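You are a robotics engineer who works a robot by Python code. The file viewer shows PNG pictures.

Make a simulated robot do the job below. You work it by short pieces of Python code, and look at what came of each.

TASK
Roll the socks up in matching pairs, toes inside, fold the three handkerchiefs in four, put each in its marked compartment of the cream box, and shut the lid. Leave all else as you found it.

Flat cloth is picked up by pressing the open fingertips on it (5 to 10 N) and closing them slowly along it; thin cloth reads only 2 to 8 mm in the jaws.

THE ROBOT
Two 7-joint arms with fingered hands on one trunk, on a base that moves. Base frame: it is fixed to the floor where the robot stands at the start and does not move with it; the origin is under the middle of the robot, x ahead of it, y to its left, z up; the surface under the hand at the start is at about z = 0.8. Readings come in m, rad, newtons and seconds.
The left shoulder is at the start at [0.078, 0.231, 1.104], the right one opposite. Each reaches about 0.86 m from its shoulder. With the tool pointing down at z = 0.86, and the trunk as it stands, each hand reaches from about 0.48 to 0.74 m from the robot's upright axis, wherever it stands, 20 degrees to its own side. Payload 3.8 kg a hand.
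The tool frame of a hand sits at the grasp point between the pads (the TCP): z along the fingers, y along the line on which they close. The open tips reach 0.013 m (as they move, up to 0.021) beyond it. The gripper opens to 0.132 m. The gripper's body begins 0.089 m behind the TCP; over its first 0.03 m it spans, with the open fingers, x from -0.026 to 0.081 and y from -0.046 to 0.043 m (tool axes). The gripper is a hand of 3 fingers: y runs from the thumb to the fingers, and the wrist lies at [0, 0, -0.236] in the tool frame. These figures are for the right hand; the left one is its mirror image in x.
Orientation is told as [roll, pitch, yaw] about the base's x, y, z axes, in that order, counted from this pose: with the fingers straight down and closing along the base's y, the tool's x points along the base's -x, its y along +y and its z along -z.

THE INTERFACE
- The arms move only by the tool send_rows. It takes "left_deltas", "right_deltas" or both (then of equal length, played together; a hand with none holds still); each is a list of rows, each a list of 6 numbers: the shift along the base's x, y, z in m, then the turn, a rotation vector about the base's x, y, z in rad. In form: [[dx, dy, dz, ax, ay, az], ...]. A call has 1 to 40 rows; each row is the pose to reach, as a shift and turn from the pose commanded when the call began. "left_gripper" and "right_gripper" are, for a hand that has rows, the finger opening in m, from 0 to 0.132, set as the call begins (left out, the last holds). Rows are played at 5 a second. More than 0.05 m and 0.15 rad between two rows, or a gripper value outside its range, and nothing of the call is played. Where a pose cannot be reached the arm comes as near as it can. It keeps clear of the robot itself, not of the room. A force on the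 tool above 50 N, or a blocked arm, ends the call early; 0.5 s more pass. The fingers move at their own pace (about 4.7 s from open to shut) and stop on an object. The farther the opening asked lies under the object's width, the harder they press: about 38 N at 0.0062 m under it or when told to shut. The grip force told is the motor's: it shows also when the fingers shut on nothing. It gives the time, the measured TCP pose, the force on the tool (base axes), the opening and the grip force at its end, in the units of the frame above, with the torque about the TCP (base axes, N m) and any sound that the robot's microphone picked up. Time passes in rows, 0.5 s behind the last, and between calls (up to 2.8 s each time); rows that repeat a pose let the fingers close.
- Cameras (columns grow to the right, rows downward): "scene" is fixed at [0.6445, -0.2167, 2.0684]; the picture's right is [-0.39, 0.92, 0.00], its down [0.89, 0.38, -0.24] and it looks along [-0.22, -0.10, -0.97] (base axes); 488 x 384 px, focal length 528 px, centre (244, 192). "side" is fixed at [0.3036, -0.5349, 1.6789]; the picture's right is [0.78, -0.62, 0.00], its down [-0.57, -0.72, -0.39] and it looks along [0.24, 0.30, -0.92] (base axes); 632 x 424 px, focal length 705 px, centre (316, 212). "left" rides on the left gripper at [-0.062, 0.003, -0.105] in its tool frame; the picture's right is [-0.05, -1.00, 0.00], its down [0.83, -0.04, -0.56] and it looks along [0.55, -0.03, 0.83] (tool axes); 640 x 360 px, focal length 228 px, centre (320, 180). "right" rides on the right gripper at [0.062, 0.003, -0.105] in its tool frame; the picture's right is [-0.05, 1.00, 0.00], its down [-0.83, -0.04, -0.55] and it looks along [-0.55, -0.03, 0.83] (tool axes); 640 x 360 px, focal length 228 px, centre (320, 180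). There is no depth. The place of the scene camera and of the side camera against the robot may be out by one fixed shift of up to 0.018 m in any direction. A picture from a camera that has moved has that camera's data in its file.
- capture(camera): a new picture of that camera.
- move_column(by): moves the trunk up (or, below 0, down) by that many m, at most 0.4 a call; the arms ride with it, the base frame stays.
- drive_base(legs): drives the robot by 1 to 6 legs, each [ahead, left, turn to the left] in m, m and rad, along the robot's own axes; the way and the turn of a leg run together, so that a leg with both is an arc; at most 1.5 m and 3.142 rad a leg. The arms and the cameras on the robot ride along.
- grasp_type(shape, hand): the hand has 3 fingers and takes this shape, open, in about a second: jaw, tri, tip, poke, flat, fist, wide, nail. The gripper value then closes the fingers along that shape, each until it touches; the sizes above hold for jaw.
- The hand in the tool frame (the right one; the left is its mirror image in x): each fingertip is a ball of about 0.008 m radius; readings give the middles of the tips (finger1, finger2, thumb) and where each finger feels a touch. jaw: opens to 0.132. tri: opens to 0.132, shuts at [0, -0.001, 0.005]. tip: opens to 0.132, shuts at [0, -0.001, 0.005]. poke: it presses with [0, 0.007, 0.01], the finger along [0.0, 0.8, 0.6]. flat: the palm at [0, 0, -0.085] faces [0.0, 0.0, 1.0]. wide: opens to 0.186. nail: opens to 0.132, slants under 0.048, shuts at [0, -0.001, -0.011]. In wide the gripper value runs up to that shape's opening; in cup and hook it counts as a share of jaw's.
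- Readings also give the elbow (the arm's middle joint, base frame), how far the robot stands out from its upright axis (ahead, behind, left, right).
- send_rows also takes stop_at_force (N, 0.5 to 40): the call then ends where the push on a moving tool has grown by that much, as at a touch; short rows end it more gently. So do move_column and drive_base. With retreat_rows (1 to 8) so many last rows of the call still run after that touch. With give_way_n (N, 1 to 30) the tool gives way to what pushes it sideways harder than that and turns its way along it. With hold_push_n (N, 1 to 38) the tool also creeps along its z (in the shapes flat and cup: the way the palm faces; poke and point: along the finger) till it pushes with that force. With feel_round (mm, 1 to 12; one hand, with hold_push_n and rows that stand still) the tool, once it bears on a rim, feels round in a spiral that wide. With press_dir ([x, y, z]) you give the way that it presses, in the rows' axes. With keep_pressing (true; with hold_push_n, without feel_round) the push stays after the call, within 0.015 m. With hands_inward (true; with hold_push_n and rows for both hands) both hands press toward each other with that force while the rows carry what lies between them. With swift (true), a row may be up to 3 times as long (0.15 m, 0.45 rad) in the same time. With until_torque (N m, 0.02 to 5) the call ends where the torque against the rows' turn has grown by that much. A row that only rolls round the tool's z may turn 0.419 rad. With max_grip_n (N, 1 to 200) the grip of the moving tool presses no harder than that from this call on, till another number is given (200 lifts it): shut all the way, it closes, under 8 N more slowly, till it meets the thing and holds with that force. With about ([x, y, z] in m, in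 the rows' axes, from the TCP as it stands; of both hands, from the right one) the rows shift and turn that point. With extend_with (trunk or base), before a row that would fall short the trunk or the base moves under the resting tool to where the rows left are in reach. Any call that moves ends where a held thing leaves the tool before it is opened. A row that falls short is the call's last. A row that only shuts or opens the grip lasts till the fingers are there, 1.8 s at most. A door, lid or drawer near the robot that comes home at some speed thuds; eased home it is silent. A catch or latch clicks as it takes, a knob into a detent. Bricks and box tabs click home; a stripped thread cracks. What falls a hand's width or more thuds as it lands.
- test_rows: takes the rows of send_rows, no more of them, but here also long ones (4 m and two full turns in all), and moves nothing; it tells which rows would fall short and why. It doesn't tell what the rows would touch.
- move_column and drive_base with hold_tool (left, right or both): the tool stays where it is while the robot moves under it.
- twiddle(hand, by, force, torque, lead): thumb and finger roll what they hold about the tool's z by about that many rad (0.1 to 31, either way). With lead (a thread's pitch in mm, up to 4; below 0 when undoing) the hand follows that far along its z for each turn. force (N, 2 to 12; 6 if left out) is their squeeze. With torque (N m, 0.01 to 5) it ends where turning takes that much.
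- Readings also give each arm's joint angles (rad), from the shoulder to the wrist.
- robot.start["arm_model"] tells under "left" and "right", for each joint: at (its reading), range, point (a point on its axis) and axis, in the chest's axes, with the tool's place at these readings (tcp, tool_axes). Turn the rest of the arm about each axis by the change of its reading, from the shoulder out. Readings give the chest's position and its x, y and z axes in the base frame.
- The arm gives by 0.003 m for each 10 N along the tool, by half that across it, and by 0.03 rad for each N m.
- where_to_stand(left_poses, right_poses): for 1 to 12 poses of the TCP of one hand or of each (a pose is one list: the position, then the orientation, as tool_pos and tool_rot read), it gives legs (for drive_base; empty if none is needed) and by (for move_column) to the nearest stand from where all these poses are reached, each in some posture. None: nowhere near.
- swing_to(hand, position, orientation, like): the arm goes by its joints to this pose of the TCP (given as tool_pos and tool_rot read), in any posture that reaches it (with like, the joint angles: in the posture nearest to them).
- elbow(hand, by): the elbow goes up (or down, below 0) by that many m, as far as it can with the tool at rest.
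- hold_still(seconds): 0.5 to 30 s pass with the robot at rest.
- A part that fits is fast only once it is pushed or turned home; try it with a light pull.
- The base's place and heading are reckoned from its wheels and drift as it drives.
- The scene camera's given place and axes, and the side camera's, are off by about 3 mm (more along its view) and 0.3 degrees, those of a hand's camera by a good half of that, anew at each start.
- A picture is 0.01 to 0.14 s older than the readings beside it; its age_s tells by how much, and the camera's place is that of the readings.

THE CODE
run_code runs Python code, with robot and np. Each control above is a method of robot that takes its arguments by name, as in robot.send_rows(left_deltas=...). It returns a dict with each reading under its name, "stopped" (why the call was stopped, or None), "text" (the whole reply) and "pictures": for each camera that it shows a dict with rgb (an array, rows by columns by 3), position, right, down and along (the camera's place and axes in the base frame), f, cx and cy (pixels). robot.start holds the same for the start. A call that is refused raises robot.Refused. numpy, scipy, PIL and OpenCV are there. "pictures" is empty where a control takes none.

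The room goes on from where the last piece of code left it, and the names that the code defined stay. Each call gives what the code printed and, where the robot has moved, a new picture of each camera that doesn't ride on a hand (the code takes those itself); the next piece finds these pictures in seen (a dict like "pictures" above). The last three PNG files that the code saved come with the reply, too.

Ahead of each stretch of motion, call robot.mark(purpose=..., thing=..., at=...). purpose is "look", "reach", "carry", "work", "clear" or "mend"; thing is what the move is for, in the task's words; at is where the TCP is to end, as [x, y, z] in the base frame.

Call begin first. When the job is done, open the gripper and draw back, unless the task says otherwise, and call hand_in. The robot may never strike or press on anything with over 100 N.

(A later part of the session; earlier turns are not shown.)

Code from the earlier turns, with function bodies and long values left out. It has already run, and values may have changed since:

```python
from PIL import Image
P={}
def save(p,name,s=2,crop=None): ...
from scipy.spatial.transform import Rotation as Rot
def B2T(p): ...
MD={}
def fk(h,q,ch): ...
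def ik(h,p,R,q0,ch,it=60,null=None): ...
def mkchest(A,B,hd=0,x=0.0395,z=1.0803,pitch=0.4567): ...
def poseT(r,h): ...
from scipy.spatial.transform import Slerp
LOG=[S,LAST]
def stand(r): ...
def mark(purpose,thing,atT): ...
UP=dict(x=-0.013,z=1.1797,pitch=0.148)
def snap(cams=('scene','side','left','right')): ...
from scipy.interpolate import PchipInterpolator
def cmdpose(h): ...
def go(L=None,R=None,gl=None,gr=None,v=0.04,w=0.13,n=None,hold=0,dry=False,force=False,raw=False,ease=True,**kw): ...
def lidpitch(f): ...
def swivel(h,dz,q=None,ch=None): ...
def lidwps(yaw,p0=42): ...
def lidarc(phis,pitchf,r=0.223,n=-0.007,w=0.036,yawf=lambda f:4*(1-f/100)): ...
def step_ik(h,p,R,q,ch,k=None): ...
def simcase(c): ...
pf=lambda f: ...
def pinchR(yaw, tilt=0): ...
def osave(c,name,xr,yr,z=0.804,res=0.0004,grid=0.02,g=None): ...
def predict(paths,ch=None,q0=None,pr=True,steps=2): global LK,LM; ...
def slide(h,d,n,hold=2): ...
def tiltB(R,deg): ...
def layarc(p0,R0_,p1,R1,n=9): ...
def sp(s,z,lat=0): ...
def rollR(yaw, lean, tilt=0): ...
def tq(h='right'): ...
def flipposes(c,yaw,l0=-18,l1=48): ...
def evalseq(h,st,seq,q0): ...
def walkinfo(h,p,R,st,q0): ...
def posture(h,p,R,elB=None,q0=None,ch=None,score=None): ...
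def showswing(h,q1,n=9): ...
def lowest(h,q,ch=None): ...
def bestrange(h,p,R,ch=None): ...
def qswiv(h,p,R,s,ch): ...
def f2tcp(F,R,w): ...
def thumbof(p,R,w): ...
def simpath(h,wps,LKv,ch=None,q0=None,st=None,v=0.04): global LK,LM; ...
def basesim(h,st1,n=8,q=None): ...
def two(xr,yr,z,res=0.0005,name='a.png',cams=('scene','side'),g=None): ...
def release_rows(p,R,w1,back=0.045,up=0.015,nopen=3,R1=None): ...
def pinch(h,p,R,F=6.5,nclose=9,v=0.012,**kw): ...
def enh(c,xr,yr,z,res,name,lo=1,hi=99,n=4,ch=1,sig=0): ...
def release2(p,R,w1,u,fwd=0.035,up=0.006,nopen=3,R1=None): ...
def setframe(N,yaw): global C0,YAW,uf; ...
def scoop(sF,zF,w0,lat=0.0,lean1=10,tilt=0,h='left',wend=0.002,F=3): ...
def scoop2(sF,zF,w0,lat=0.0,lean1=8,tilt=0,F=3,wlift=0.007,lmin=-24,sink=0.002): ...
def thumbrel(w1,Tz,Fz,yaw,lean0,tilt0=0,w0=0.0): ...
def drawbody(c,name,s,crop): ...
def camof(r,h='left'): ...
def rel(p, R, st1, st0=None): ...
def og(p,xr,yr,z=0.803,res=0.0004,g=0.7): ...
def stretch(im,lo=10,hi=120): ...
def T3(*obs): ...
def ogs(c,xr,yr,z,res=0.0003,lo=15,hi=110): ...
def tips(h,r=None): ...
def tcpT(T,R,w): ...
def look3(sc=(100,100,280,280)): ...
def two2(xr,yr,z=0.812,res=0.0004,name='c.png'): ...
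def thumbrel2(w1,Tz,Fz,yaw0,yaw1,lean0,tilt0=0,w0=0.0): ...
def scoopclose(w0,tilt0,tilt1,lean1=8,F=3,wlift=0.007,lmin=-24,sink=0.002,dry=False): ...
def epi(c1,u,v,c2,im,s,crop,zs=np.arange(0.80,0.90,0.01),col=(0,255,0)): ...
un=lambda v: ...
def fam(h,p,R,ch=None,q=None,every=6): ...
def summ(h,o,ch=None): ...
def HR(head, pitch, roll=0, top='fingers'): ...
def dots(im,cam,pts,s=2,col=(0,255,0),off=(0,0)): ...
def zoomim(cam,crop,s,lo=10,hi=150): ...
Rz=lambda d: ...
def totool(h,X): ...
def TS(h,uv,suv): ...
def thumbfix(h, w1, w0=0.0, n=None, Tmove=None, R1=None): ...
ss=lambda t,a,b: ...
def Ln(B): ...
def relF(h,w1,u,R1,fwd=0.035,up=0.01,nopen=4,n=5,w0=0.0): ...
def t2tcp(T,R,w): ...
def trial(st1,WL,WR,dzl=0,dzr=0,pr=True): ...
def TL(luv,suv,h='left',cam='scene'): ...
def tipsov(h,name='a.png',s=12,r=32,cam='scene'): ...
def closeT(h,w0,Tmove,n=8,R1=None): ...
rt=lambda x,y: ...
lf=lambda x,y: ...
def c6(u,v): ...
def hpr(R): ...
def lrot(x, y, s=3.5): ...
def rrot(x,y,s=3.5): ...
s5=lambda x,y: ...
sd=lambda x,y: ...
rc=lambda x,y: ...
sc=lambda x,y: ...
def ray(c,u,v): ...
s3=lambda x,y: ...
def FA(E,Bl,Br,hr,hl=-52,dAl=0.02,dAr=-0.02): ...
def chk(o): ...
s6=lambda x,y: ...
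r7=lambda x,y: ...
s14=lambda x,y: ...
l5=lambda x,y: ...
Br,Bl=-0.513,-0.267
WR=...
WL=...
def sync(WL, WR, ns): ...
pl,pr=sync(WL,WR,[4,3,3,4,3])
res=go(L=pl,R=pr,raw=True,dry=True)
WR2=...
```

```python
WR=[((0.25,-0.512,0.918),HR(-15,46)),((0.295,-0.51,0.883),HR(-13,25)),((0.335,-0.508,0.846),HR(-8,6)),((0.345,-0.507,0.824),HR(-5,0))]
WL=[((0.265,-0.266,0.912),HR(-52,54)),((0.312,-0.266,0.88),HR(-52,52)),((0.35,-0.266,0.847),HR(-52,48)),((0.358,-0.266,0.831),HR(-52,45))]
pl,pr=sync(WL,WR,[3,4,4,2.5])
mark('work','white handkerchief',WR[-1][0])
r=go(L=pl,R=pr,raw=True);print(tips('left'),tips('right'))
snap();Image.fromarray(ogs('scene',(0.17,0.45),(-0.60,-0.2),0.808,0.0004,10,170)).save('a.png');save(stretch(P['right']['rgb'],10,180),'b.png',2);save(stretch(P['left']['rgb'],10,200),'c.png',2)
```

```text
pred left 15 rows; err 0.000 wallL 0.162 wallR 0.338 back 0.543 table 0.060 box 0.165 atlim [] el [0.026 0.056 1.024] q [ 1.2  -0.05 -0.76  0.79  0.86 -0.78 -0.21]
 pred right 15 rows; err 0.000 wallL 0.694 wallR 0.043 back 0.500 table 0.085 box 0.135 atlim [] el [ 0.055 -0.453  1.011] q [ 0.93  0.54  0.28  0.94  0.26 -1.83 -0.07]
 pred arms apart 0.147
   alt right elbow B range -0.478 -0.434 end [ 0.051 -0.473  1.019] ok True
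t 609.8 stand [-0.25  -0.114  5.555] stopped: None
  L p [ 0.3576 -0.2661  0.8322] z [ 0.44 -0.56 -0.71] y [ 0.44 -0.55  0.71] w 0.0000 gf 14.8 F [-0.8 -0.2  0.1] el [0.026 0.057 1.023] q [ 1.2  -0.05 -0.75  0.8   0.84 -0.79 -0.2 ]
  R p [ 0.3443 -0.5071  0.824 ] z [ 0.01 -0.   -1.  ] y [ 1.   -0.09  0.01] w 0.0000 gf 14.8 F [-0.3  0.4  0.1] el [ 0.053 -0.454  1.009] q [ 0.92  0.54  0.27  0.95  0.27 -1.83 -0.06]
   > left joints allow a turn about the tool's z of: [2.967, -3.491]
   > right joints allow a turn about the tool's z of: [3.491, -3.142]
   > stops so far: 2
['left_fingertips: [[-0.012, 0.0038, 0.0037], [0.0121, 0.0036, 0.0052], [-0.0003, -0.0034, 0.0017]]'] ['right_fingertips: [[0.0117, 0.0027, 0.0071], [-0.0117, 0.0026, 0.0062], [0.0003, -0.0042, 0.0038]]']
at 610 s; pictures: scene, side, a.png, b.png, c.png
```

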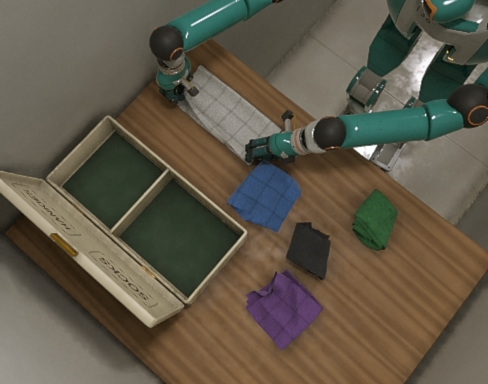

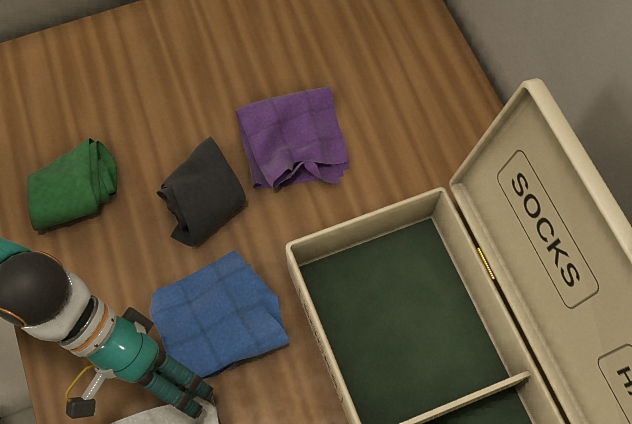

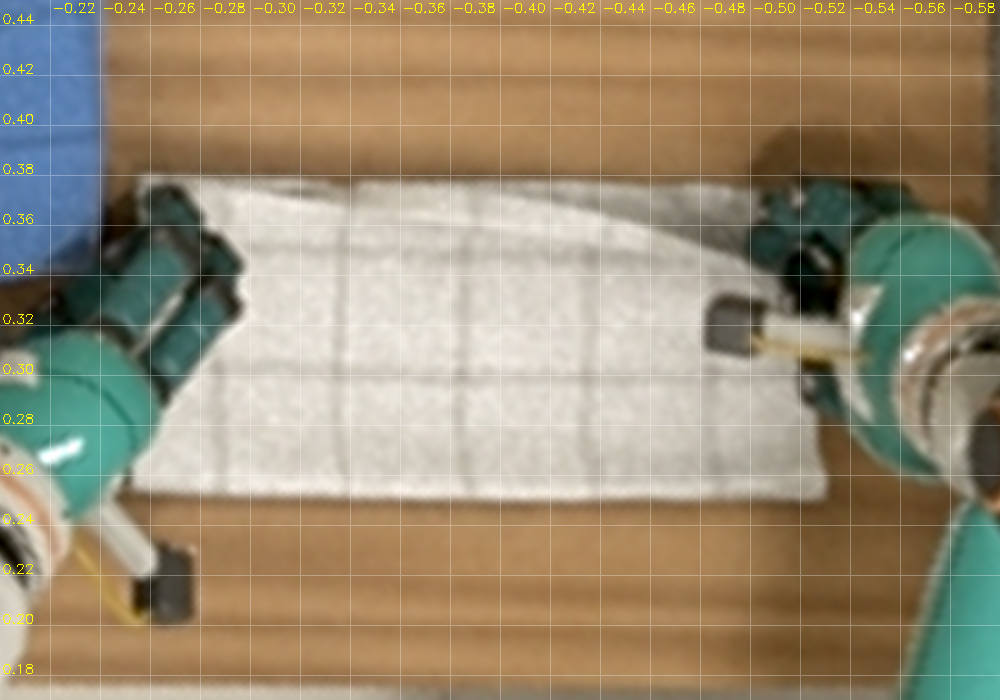

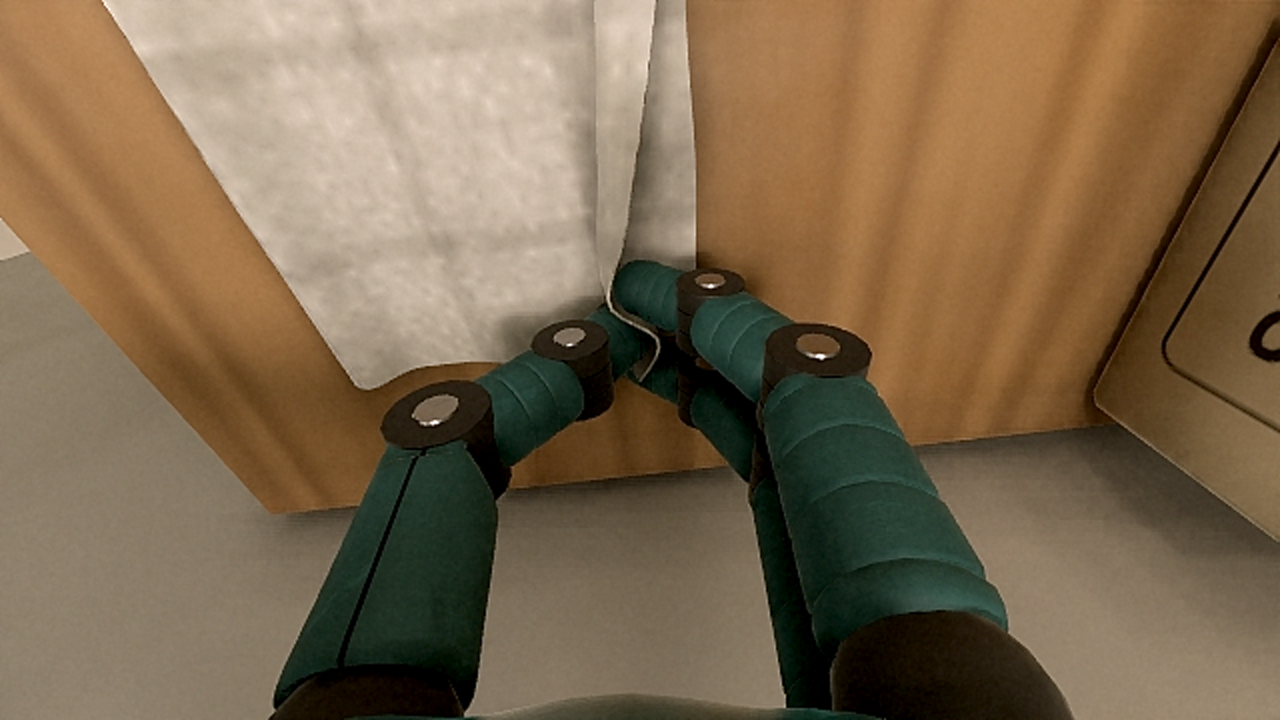

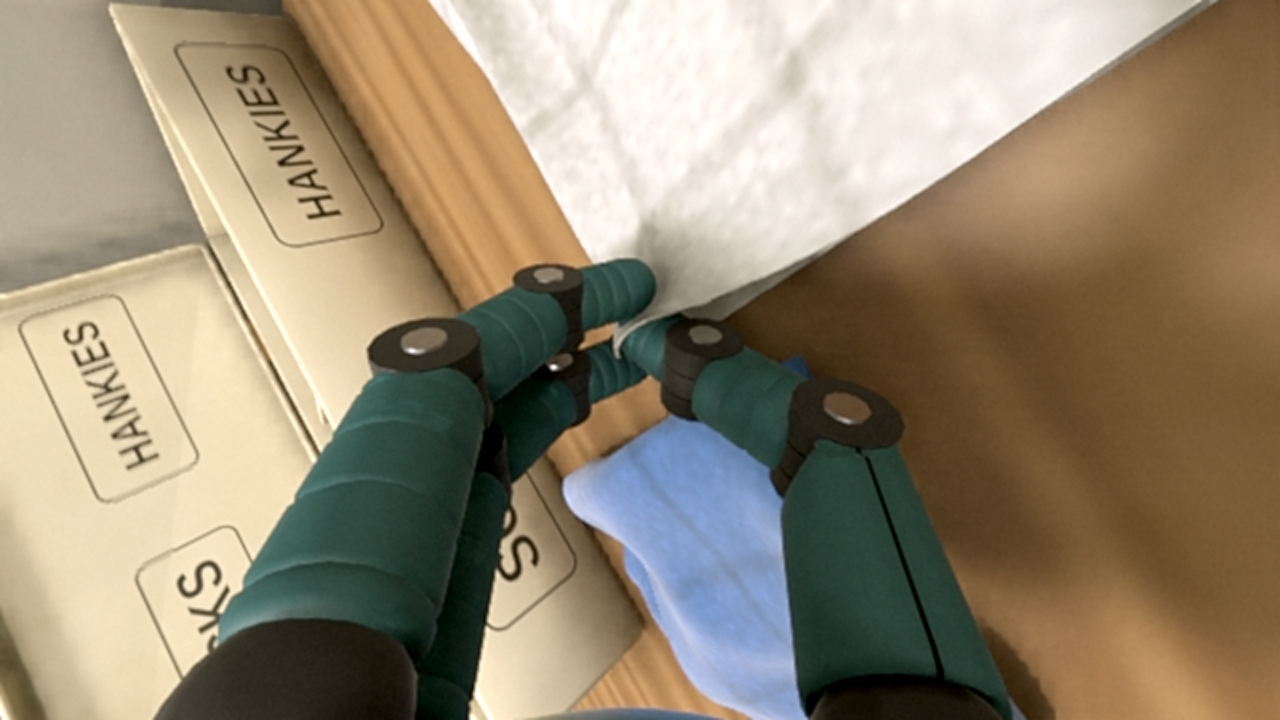

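```python
u=np.array([np.cos(np.radians(120)),np.sin(np.radians(120)),0])
pl=thumbfix('left',0.03,n=10,Tmove=lambda t:np.array([-0.004,0,0])*ss(t,0,0.3)+u*0.042*ss(t,0.4,1)+np.array([0,0,0.012])*ss(t,0.6,1))
pr=thumbfix('right',0.034,n=10,Tmove=lambda t:np.array([-0.005,0,0])*ss(t,0,0.3)+np.array([-0.006,0,0.03])*ss(t,0.55,1))
mark('clear','white handkerchief',pr[-1][0])
r=go(L=pl,R=pr,raw=True,gl=0.03,gr=0.034)
snap();Image.fromarray(ogs('scene',(0.17,0.45),(-0.60,-0.2),0.808,0.0004,10,170)).save('a.png');save(stretch(P['right']['rgb'],10,180),'b.png',2);save(stretch(P['left']['rgb'],10,200),'c.png',2)
```

```text
pred left 10 rows; err 0.000 wallL 0.186 wallR 0.332 back 0.543 table 0.061 box 0.166 atlim [] el [0.021 0.101 1.004] q [ 1.11  0.07 -0.76  1.09  0.78 -0.92 -0.09]
 pred right 10 rows; err 0.000 wallL 0.701 wallR 0.041 back 0.491 table 0.085 box 0.125 atlim [] el [ 0.062 -0.456  1.025] q [ 0.97  0.56  0.27  0.94  0.27 -1.88 -0.07]
 pred arms apart 0.169
   alt right elbow B range -0.466 -0.455 end [ 0.06  -0.466  1.029] ok True
t 612.3 stand [-0.25  -0.114  5.555] stopped: None
  L p [ 0.3395 -0.238   0.8534] z [ 0.44 -0.56 -0.71] y [ 0.44 -0.55  0.71] w 0.0320 gf 0.0 F [-0.5 -0.3 -0.3] el [0.021 0.1   1.003] q [ 1.11  0.07 -0.75  1.09  0.78 -0.92 -0.09]
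  R p [ 0.3513 -0.5088  0.8538] z [ 0.01 -0.   -1.  ] y [ 1.   -0.09  0.01] w 0.0343 gf 0.0 F [-0.6  0.6  0. ] el [ 0.062 -0.455  1.025] q [ 0.97  0.56  0.27  0.94  0.27 -1.88 -0.07]
   > left joints allow a turn about the tool's z of: [3.316, -2.793]
   > right joints allow a turn about the tool's z of: [3.491, -3.142]
   > stops so far: 2
at 612 s; pictures: scene, side, a.png, b.png, c.png
```

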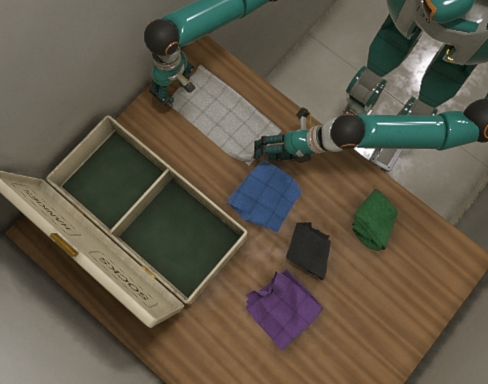

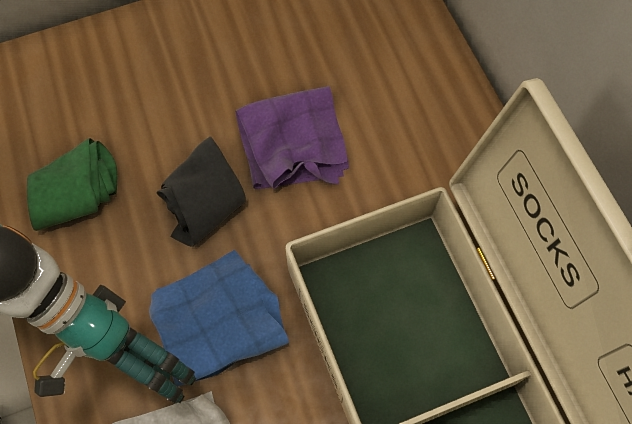

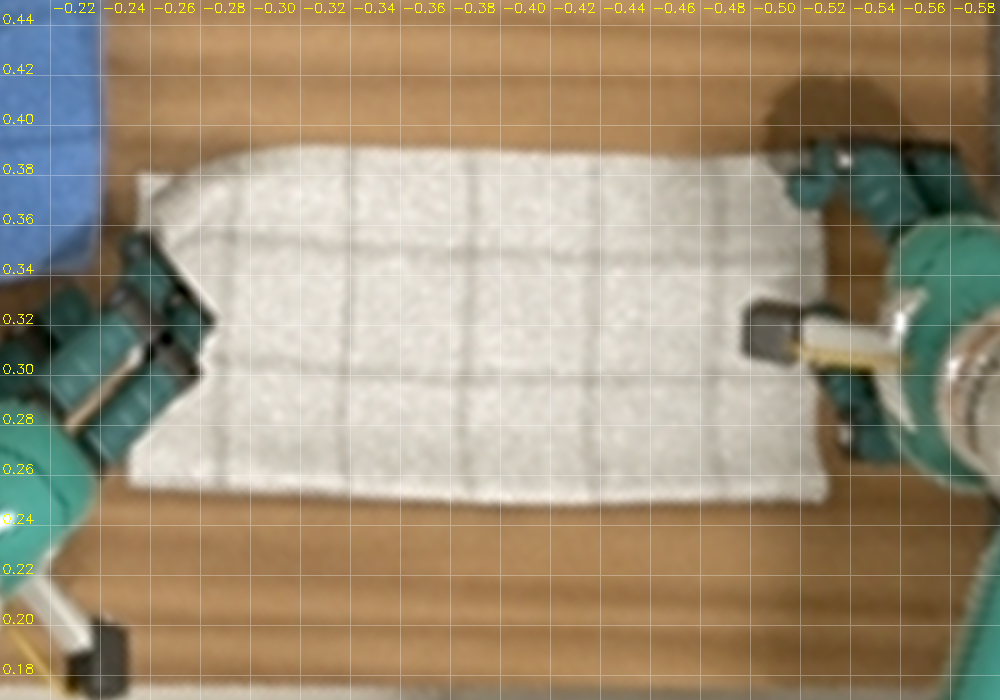

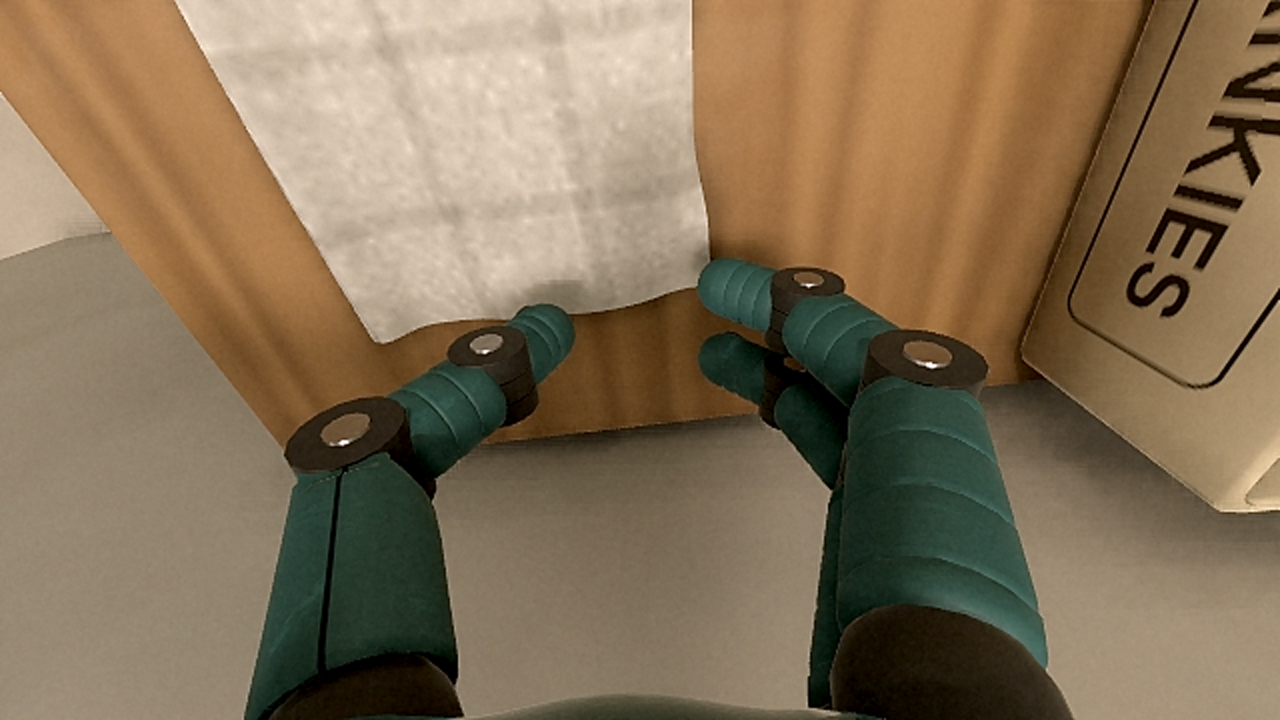

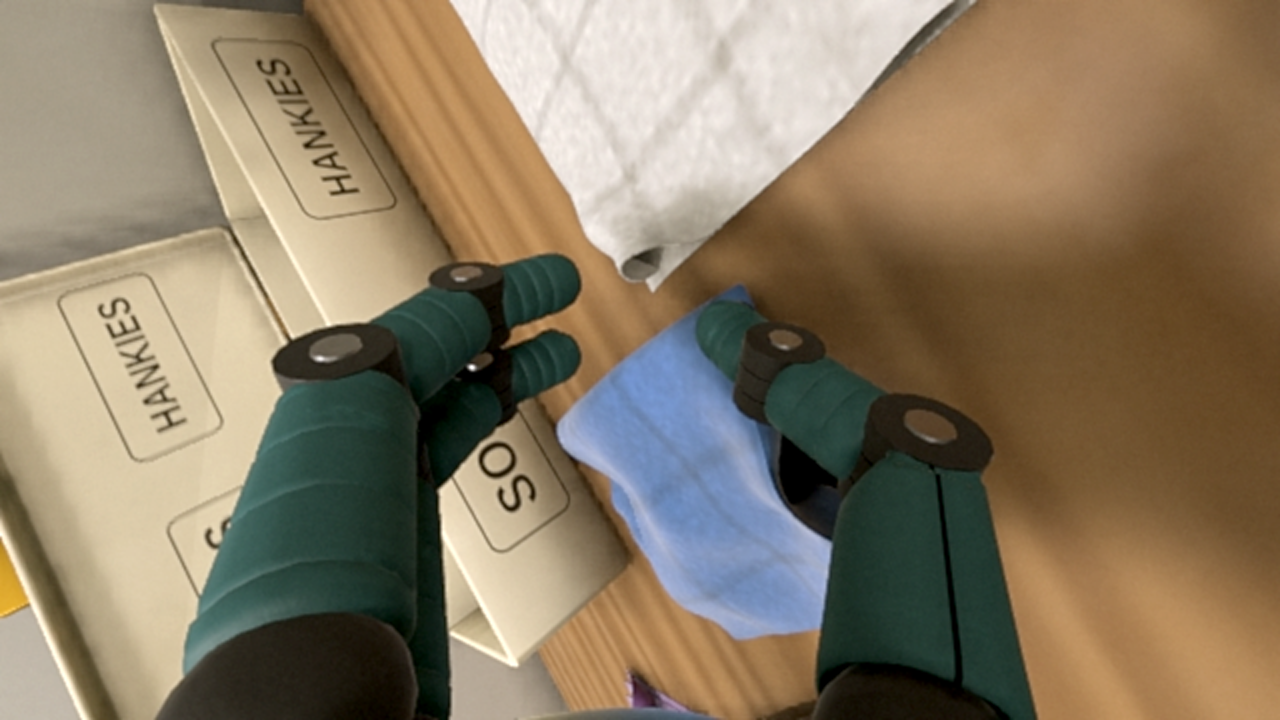

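```python
pc=np.array([0.311,-0.387,0.818])
for hd in (90,-90):
    W=[((0.335,-0.45,0.862),HR(hd/2,0)),(pc+[0,0,0.025],HR(hd*0.95,0)),(pc,HR(hd,0))]
    for lk in (0.,1.):
        ok,o=simpath('right',W,lk);print(hd,ok,summ('right',o),chk(o))
for i in range(222,240): 
    r=LOG[i];pr_,Rr=poseT(r,'right');pl_,Rl=poseT(r,'left');print(i,r['t'],np.round(stand(r),2),'R',pr_.round(3),hpr(Rr),r['right_width'],np.round(r['right_joint angles'],2),B2T(r['right_elbow']).round(3),'L',pl_.round(3))
```

```text
90 True err 0.0001 elB -0.461..-0.456 sw 35 q2min 0.55 q4 0.97..1.33 q6 -1.99..-1.89 q7 -1.25..-0.11 qend [ 0.81  0.56 -0.14  1.3   0.63 -1.89 -1.25] wallR 0.045 row 0/14 sph 3
90 True err 0.0001 elB -0.509..-0.458 sw 58 q2min 0.57 q4 0.96..1.34 q6 -1.92..-1.71 q7 -1.07..-0.11 qend [ 0.88  0.78 -0.5   1.31  0.98 -1.71 -1.07] wallR 0.026 row 12/14 sph 5
-90 True err 0.0001 elB -0.459..-0.429 sw 28 q2min 0.45 q4 0.97..1.33 q6 -1.99..-1.90 q7 0.00..1.82 qend [ 0.8   0.49 -0.05  1.3   0.51 -1.93  1.82] wallR 0.047 row 0/13 sph 3
-90 True err 0.0002 elB -0.471..-0.436 sw 39 q2min 0.48 q4 0.97..1.33 q6 -1.99..-1.86 q7 0.01..1.93 qend [ 0.82  0.6  -0.21  1.3   0.7  -1.86  1.93] wallR 0.047 row 0/13 sph 3
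222 501.5 [-0.25 -0.11  5.56] R [ 0.337 -0.357  0.843] (42, 48, 0) 0.0 [ 0.41  0.49  0.18  1.64  0.95 -1.27 -0.62] [-0.08  -0.487  0.913] L [ 0.311 -0.131  0.843]
223 502.5 [-0.25 -0.11  5.56] R [ 0.325 -0.359  0.827] (42, 42, 0) 0.0 [ 0.42  0.52  0.13  1.65  0.89 -1.33 -0.56] [-0.078 -0.491  0.916] L [ 0.299 -0.132  0.829]
224 504.8 [-0.25 -0.11  5.56] R [ 0.3   -0.378  0.841] (30, 38, 0) 0.0313 [ 0.35  0.51  0.14  1.84  0.73 -1.42 -0.28] [-0.098 -0.495  0.908] L [ 0.285 -0.102  0.843]
225 507.7 [-0.25 -0.11  5.56] R [ 0.365 -0.244  0.828] (-117, 0, 149) 0.0503 [ 1.17  0.41 -0.51  0.88  0.78 -1.7  -1.13] [ 0.095 -0.369  1.05 ] L [ 0.275 -0.04   0.94 ]
226 508.5 [-0.25 -0.11  5.56] R [ 0.363 -0.244  0.813] (-117, 0, 149) 0.0503 [ 1.15  0.4  -0.51  0.87  0.77 -1.67 -1.13] [ 0.093 -0.37   1.043] L [ 0.275 -0.04   0.94 ]
227 509.8 [-0.25 -0.11  5.56] R [ 0.363 -0.243  0.811] (63, 0, -31) 0.0493 [ 1.14  0.4  -0.51  0.87  0.77 -1.66 -1.14] [ 0.092 -0.37   1.041] L [ 0.274 -0.04   0.94 ]
228 512.8 [-0.25 -0.11  5.56] R [ 0.364 -0.244  0.811] (71, 0, -23) 0.0 [ 1.14  0.4  -0.51  0.87  0.77 -1.66 -1.14] [ 0.092 -0.37   1.042] L [ 0.275 -0.04   0.94 ]
229 514.9 [-0.25 -0.11  5.56] R [ 0.364 -0.244  0.876] (109, 1, 16) 0.0 [ 1.2   0.45 -0.47  0.97  0.81 -1.8  -1.1 ] [ 0.102 -0.379  1.064] L [ 0.275 -0.039  0.94 ]
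230 516.7 [-0.25 -0.11  5.56] R [ 0.375 -0.235  0.975] (87, 4, 2) 0.0 [ 1.35  0.47 -0.38  0.95  0.86 -1.93 -0.95] [ 0.118 -0.372  1.113] L [ 0.275 -0.039  0.94 ]
231 520.8 [-0.25 -0.11  5.56] R [ 0.454 -0.175  0.955] (0, 26, 0) 0.0 [ 1.28  0.26 -0.27  0.98  0.33 -1.59  0.52] [ 0.104 -0.315  1.073] L [ 0.275 -0.039  0.94 ]
232 523.6 [-0.25 -0.11  5.56] R [ 0.385 -0.175  0.865] (0, 50, 0) 0.0 [ 0.74  0.28 -0.48  1.61 -0.08 -1.33  0.8 ] [ 0.002 -0.378  0.931] L [ 0.275 -0.039  0.94 ]
233 525.5 [-0.25 -0.11  5.56] R [ 0.352 -0.175  0.828] (0, 50, 0) 0.0 [ 0.62  0.28 -0.53  1.67 -0.14 -1.3   0.84] [-0.029 -0.385  0.909] L [ 0.275 -0.039  0.94 ]
234 527.8 [-0.25 -0.11  5.56] R [ 0.316 -0.175  0.844] (0, 50, 0) 0.0306 [ 0.57  0.29 -0.55  1.83 -0.17 -1.41  0.85] [-0.044 -0.395  0.9  ] L [ 0.275 -0.039  0.941]
235 530.5 [-0.25 -0.11  5.56] R [ 0.235 -0.37   0.863] (-70, 48, 0) 0.0306 [ 0.52 -0.18  0.01  1.77 -1.05 -1.84  1.06] [-0.087 -0.267  0.89 ] L [ 0.275 -0.039  0.94 ]
236 532.3 [-0.25 -0.11  5.56] R [ 0.234 -0.418  0.824] (-64, 26, 0) 0.0235 [ 0.56 -0.12  0.33  1.85 -0.64 -1.88  0.79] [-0.07  -0.292  0.891] L [ 0.275 -0.039  0.94 ]
237 533.9 [-0.25 -0.11  5.56] R [ 0.228 -0.424  0.814] (-59, 5, 5) 0.0235 [ 0.78 -0.15  0.76  1.75 -0.57 -2.01  0.53] [-0.019 -0.273  0.925] L [ 0.275 -0.039  0.94 ]
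238 534.6 [-0.25 -0.11  5.56] R [ 0.228 -0.423  0.811] (-59, 5, 5) 0.0238 [ 0.78 -0.15  0.76  1.74 -0.57 -2.    0.53] [-0.021 -0.274  0.924] L [ 0.275 -0.039  0.94 ]
239 536.7 [-0.25 -0.11  5.61] R [ 0.326 -0.487  0.835] (150, 0, -106) 0.0422 [ 1.19  0.11  1.2   1.13 -0.79 -1.79  1.14] [ 0.084 -0.319  1.029] L [ 0.275 -0.04   0.94 ]
at 612 s; pictures: scene, side
```

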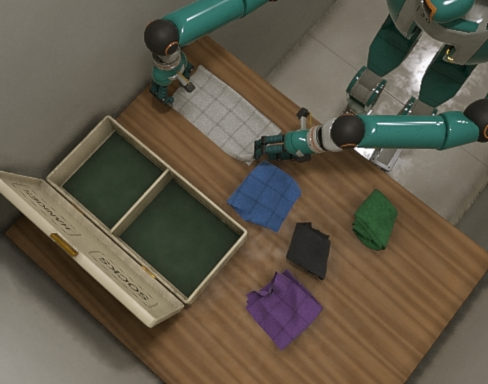

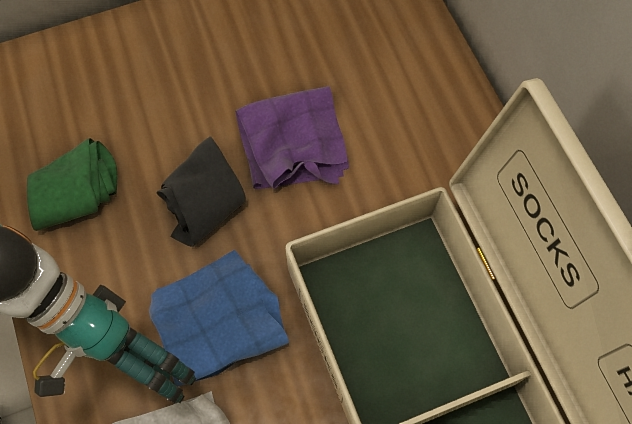

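```python
def scan(h,st,p,R,q0s=None):
    # all postures (by swivel) that reach the pose
    ch=mkchest(*st,**UP);rng=MD[h]['rng'];out=[]
    rs=np.random.RandomState(0)
    for k in range(60):
        q0=np.array([rs.uniform(0.2,1.6),rs.uniform(-0.2,1.2),rs.uniform(-1.2,1.2),rs.uniform(0.6,2.2),rs.uniform(-1.4,1.4),rs.uniform(-1.9,-0.5),rs.uniform(-2,2)])
        q=ik(h,np.array(p,float),R,q0,ch)[0];pp,RR,pts,_=fk(h,q,ch)
        if np.linalg.norm(pp-p)<0.001 and np.abs(RR-R).max()<0.01 and (q>rng[:,0]+0.03).all() and (q<rng[:,1]-0.03).all() and q[5]<0: out.append((lowest(h,q,ch),q,pts[3]))
    out.sort(key=lambda x:x[0]);return out
def showscan(name,h,st,p,R):
    o=scan(h,st,p,R)
    if not o: print(name,'NONE');return
    print(name,'sw',[int(x[0]) for x in o][::max(1,len(o)//10)],int(o[-1][0]))
    for tgt in (0,40):
        b=min(o,key=lambda x:abs(x[0]-tgt));print('     sw %.0f'%b[0],b[1].round(2),b[2].round(2))
S1=(-0.04,-0.114,5.5);S2=(0.08,-0.114,5.5)
showscan('lay end','right',S1,(0.595,-0.465,0.825),HR(0,8))
showscan('blue','right',S1,(0.352,-0.175,0.828),HR(0,50))
showscan('green','right',S1,(0.285,0.075,0.82),HR(90,0))
showscan('black','right',S1,(0.45,0.0,0.82),HR(112,0))
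showscan('purple','right',S2,(0.59,0.025,0.815),HR(90,0))
showscan('purple set','right',S2,(0.62,-0.465,0.85),HR(0,0))
showscan('green L now','left',(-0.25,-0.114,5.5),(0.285,0.075,0.82),HR(-90,0))
showscan('socks L','left',S2,(0.60,-0.215,0.845),HR(-30,15,-60))
```

```text
lay end sw [-51, -33, -22, -4, 1, 14, 21, 23, 38, 45, 65, 78] 87
     sw 1 [ 0.99  0.38  0.43  0.94  0.04 -1.71 -0.19] [ 0.27 -0.41  1.01]
     sw 41 [ 0.95  0.68 -0.2   0.94  0.7  -1.59  0.12] [ 0.26 -0.48  1.03]
blue sw [-34, -31, -25, -18, -14, -9, 0, 5, 11, 16, 24, 43, 78] 78
     sw 1 [ 0.05  0.1  -0.68  2.25 -0.58 -1.44  0.67] [-0.02 -0.37  0.85]
     sw 39 [ 0.47  0.5  -1.04  2.27 -0.33 -1.73  1.25] [ 0.13 -0.46  0.9 ]
green sw [21, 32, 38, 43, 44, 51, 53, 56, 57, 61, 64, 71, 83] 86
     sw 22 [ 0.94 -0.27 -0.73  1.33  0.4  -1.98 -0.31] [ 0.19 -0.19  0.96]
     sw 41 [ 1.09 -0.13 -0.92  1.34  0.72 -1.86 -0.12] [ 0.23 -0.21  0.99]
black sw [-9, -9, -1, 18, 29, 39, 44, 51, 75, 81] 118
     sw -1 [ 1.09 -0.3  -0.08  0.96 -0.02 -1.85 -1.29] [ 0.22 -0.18  1.  ]
     sw 40 [ 1.21 -0.01 -0.68  0.97  0.69 -1.73 -0.96] [ 0.27 -0.24  1.03]
purple sw [-11, -8, -7, -5, 4, 13, 26, 36, 44, 52, 68, 77] 95
     sw 2 [ 1.28 -0.3  -0.03  0.64  0.03 -1.68 -0.88] [ 0.36 -0.17  1.05]
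     sw 39 [ 1.34 -0.12 -0.61  0.64  0.66 -1.61 -0.68] [ 0.39 -0.2   1.06]
purple set sw [-52, -39, -37, -34, 35, 38, 41, 47, 51, 68, 82] 89
     sw -35 [ 1.06  0.03  0.99  1.39 -0.65 -1.98 -0.65] [ 0.38 -0.31  0.99]
     sw 40 [ 0.75  0.73 -0.08  1.38  0.75 -1.94  0.25] [ 0.34 -0.52  1.  ]
green L now sw [-41, -24, -10, 13, 20, 32, 42, 50, 52, 69, 79, 101] 101
     sw -1 [ 0.98 -0.03  0.13  1.16 -0.03 -1.95 -1.49] [-0.    0.1   0.97]
     sw 40 [ 1.04  0.35 -0.48  1.17  0.7  -1.81 -1.09] [0.02 0.2  1.01]
socks L sw [0, 1, 5, 10, 20, 27, 30, 32, 33, 38, 51, 60, 78] 78
     sw 1 [ 1.08 -0.37 -0.19  1.02 -0.   -1.65  1.12] [ 0.31 -0.02  1.  ]
     sw 39 [ 1.22 -0.09 -0.7   1.03  0.58 -1.55  1.44] [0.35 0.04 1.03]
at 612 s; pictures: none, as the robot has not moved
```

```python
for W in ([((0.27,-0.10,0.95),HR(-35,60)),((0.15,0.10,0.95),HR(-10,75)),((0.04,0.19,0.91),HR(0,85))],
          [((0.27,-0.10,0.95),HR(-30,60)),((0.17,0.10,0.94),HR(0,72)),((0.07,0.20,0.89),HR(8,78))],
          [((0.27,-0.10,0.95),HR(-30,60,-20)),((0.17,0.10,0.94),HR(0,75,-55)),((0.06,0.20,0.90),HR(5,85,-90))],
          [((0.29,-0.10,0.95),HR(-30,65)),((0.22,0.10,0.95),HR(5,80)),((0.10,0.22,0.91),HR(12,85))]):
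    for lk in (0.,1.):
        ok,o=simpath('left',W,lk);print(ok,summ('left',o),o[-1][2][3].round(2))
    go(L=W,dry=True)
```

```text
False err 0.0061 elB 0.109..0.293 sw 34 q2min -0.02 q4 1.21..2.49 q6 -1.12..-0.16 q7 -0.51..0.53 qend [-0.66  0.22 -0.03  2.43  0.72 -0.16 -0.51] [-0.49  0.16  0.94]
False err 0.0061 elB 0.109..0.292 sw 34 q2min -0.02 q4 1.21..2.49 q6 -1.12..-0.16 q7 -0.51..0.52 qend [-0.66  0.22 -0.03  2.43  0.72 -0.16 -0.51] [-0.49  0.16  0.94]
 pred left 16 rows; err 0.006 wallL -0.003 wallR 0.376 back 0.570 table 0.094 box 0.197 atlim [np.int64(4)] el [-0.493  0.16   0.943] q [-0.66  0.22 -0.03  2.43  0.72 -0.16 -0.51]
 test: ['left hand would fall short: row 13 (row 13: joint 4 at its end (1 is at the shoulder); short by 0.036 m and 0.052 rad; another posture of the arm reaches the last pose; with extend_with the robot looks for a place from which the rows are in reach)']
False err 0.0000 elB 0.117..0.284 sw 39 q2min 0.11 q4 1.22..2.49 q6 -1.20..-0.55 q7 -0.00..0.99 qend [-0.47  0.5  -0.26  2.44 -0.67 -0.55  0.99] [-0.45  0.25  0.94]
False err 0.0000 elB 0.117..0.280 sw 37 q2min 0.11 q4 1.22..2.49 q6 -1.20..-0.54 q7 -0.00..0.95 qend [-0.48  0.48 -0.25  2.44 -0.65 -0.54  0.95] [-0.45  0.25  0.93]
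 pred left 16 rows; err 0.000 wallL 0.006 wallR 0.375 back 0.571 table 0.094 box 0.198 atlim [np.int64(4)] el [-0.445  0.253  0.935] q [-0.47  0.5  -0.26  2.44 -0.67 -0.55  0.99]
True err 0.0000 elB 0.117..0.194 sw 22 q2min 0.07 q4 1.22..2.45 q6 -1.21..-0.18 q7 0.02..1.46 qend [-0.59  0.15 -0.05  2.38  0.26 -0.18  1.46] [-0.47  0.14  0.92]
True err 0.0000 elB 0.117..0.194 sw 22 q2min 0.06 q4 1.22..2.45 q6 -1.21..-0.18 q7 0.02..1.45 qend [-0.59  0.15 -0.05  2.38  0.27 -0.18  1.45] [-0.47  0.14  0.92]
 pred left 19 rows; err 0.000 wallL 0.096 wallR 0.375 back 0.571 table 0.093 box 0.198 atlim [] el [-0.471  0.143  0.923] q [-0.59  0.15 -0.05  2.38  0.26 -0.18  1.46]
True err 0.0000 elB 0.118..0.235 sw 27 q2min 0.12 q4 1.22..2.37 q6 -1.05..-0.45 q7 -0.00..0.94 qend [-0.41  0.34 -0.17  2.36 -0.72 -0.45  0.94] [-0.43  0.21  0.91]
True err 0.0000 elB 0.118..0.234 sw 27 q2min 0.12 q4 1.22..2.37 q6 -1.05..-0.45 q7 -0.00..0.94 qend [-0.41  0.34 -0.17  2.36 -0.72 -0.45  0.94] [-0.43  0.21  0.91]
 pred left 16 rows; err 0.000 wallL 0.055 wallR 0.376 back 0.570 table 0.093 box 0.197 atlim [] el [-0.425  0.211  0.906] q [-0.41  0.34 -0.17  2.36 -0.72 -0.45  0.94]
at 612 s; pictures: scene, side
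```

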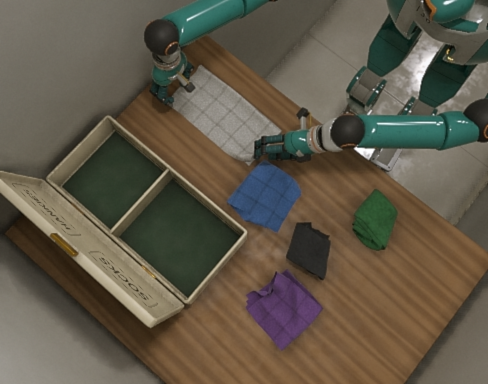

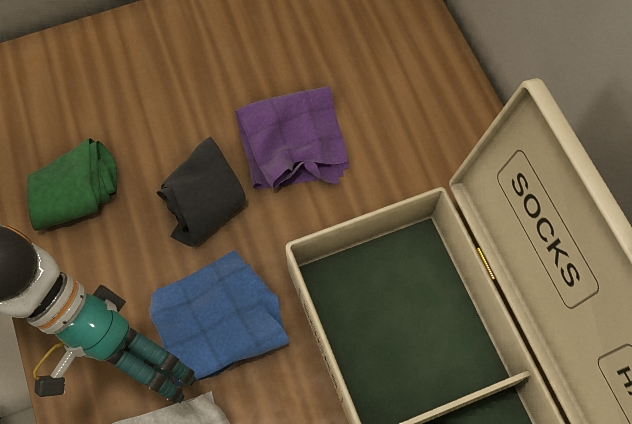

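```python
WL=[((0.28,-0.11,0.94),HR(-30,60,-20)),((0.17,0.11,0.925),HR(0,75,-58)),((0.025,0.22,0.885),HR(7,87,-90))]
pc=np.array([0.311,-0.387,0.818])
WR=[((0.338,-0.455,0.856),HR(-42,3)),(pc+[0.002,-0.006,0.022],HR(-84,0)),(pc,HR(-89.5,0))]
res=go(L=WL,R=WR,dry=True);print(summ('left',res['left']));print(summ('right',res['right']))
```

```text
pred left 20 rows; err 0.000 wallL 0.105 wallR 0.374 back 0.569 table 0.091 box 0.196 atlim [] el [-0.501  0.15   0.949] q [-0.69  0.2  -0.04  2.33  0.32  0.03  1.45]
 pred right 20 rows; err 0.000 wallL 0.680 wallR 0.045 back 0.496 table 0.079 box 0.128 atlim [np.int64(6)] el [ 0.028 -0.436  0.969] q [ 0.8   0.46  0.    1.3   0.45 -1.95  1.78]
 pred arms apart 0.216
   alt right elbow B range -0.468 -0.438 end [ 0.031 -0.468  0.988] ok True
err 0.0000 elB 0.115..0.185 sw 39 q2min 0.06 q4 1.20..2.41 q6 -1.17..0.03 q7 0.01..1.45 qend [-0.69  0.2  -0.04  2.33  0.32  0.03  1.45]
err 0.0002 elB -0.454..-0.409 sw 25 q2min 0.37 q4 0.97..1.31 q6 -1.99..-1.89 q7 -0.02..1.78 qend [ 0.8   0.46  0.    1.3   0.45 -1.95  1.78]
at 612 s; pictures: scene, side
```

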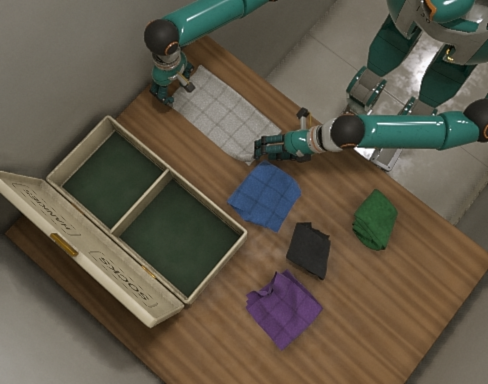

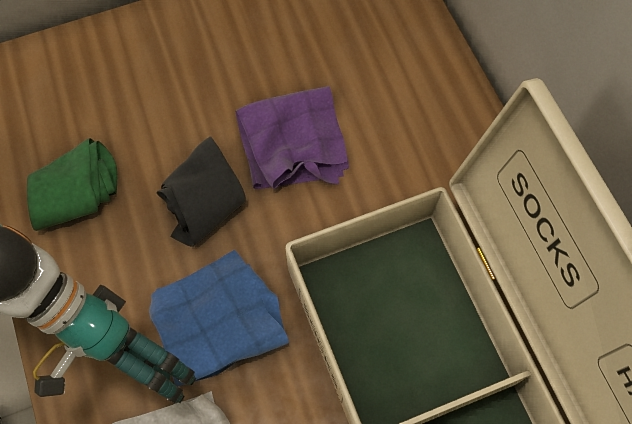

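```python
WR[-1]=(pc+[0,0,0.008],HR(-89.5,0))
mark('reach','white handkerchief middle',pc)
r=go(L=WL,R=WR,gr=0.05)
snap();Image.fromarray(ogs('scene',(0.17,0.45),(-0.60,-0.2),0.808,0.0004,10,170)).save('a.png');save(stretch(P['right']['rgb'],10,180),'b.png',2);tipsov('right','c.png')
```

```text
pred left 20 rows; err 0.000 wallL 0.105 wallR 0.374 back 0.569 table 0.091 box 0.196 atlim [] el [-0.501  0.15   0.949] q [-0.69  0.2  -0.04  2.33  0.32  0.03  1.45]
 pred right 20 rows; err 0.000 wallL 0.680 wallR 0.045 back 0.496 table 0.087 box 0.131 atlim [np.int64(6)] el [ 0.03  -0.436  0.972] q [ 0.81  0.46  0.01  1.31  0.46 -1.97  1.78]
 pred arms apart 0.216
   alt right elbow B range -0.468 -0.438 end [ 0.032 -0.468  0.991] ok True
t 617.4 stand [-0.25  -0.114  5.555] stopped: None
  L p [0.0245 0.2195 0.8852] z [ 0.99  0.12 -0.05] y [-0.12  0.99  0.01] w 0.0320 gf 0.1 F [ 0.4 -0.6  1.1] el [-0.501  0.15   0.95 ] q [-0.7   0.2  -0.04  2.33  0.31  0.03  1.45]
  R p [ 0.3112 -0.3866  0.8262] z [ 0.  0. -1.] y [ 0.01 -1.   -0.  ] w 0.0496 gf 0.0 F [-0.6  0.5  0.2] el [ 0.03  -0.422  0.966] q [ 0.81  0.41  0.09  1.31  0.36 -1.99  1.72]
   > left joints allow a turn about the tool's z of: [5.411, -4.014]
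   > right joints allow a turn about the tool's z of: [1.222, -5.061]
   > stops so far: 2
at 617 s; pictures: scene, side, a.png, b.png, c.png
```

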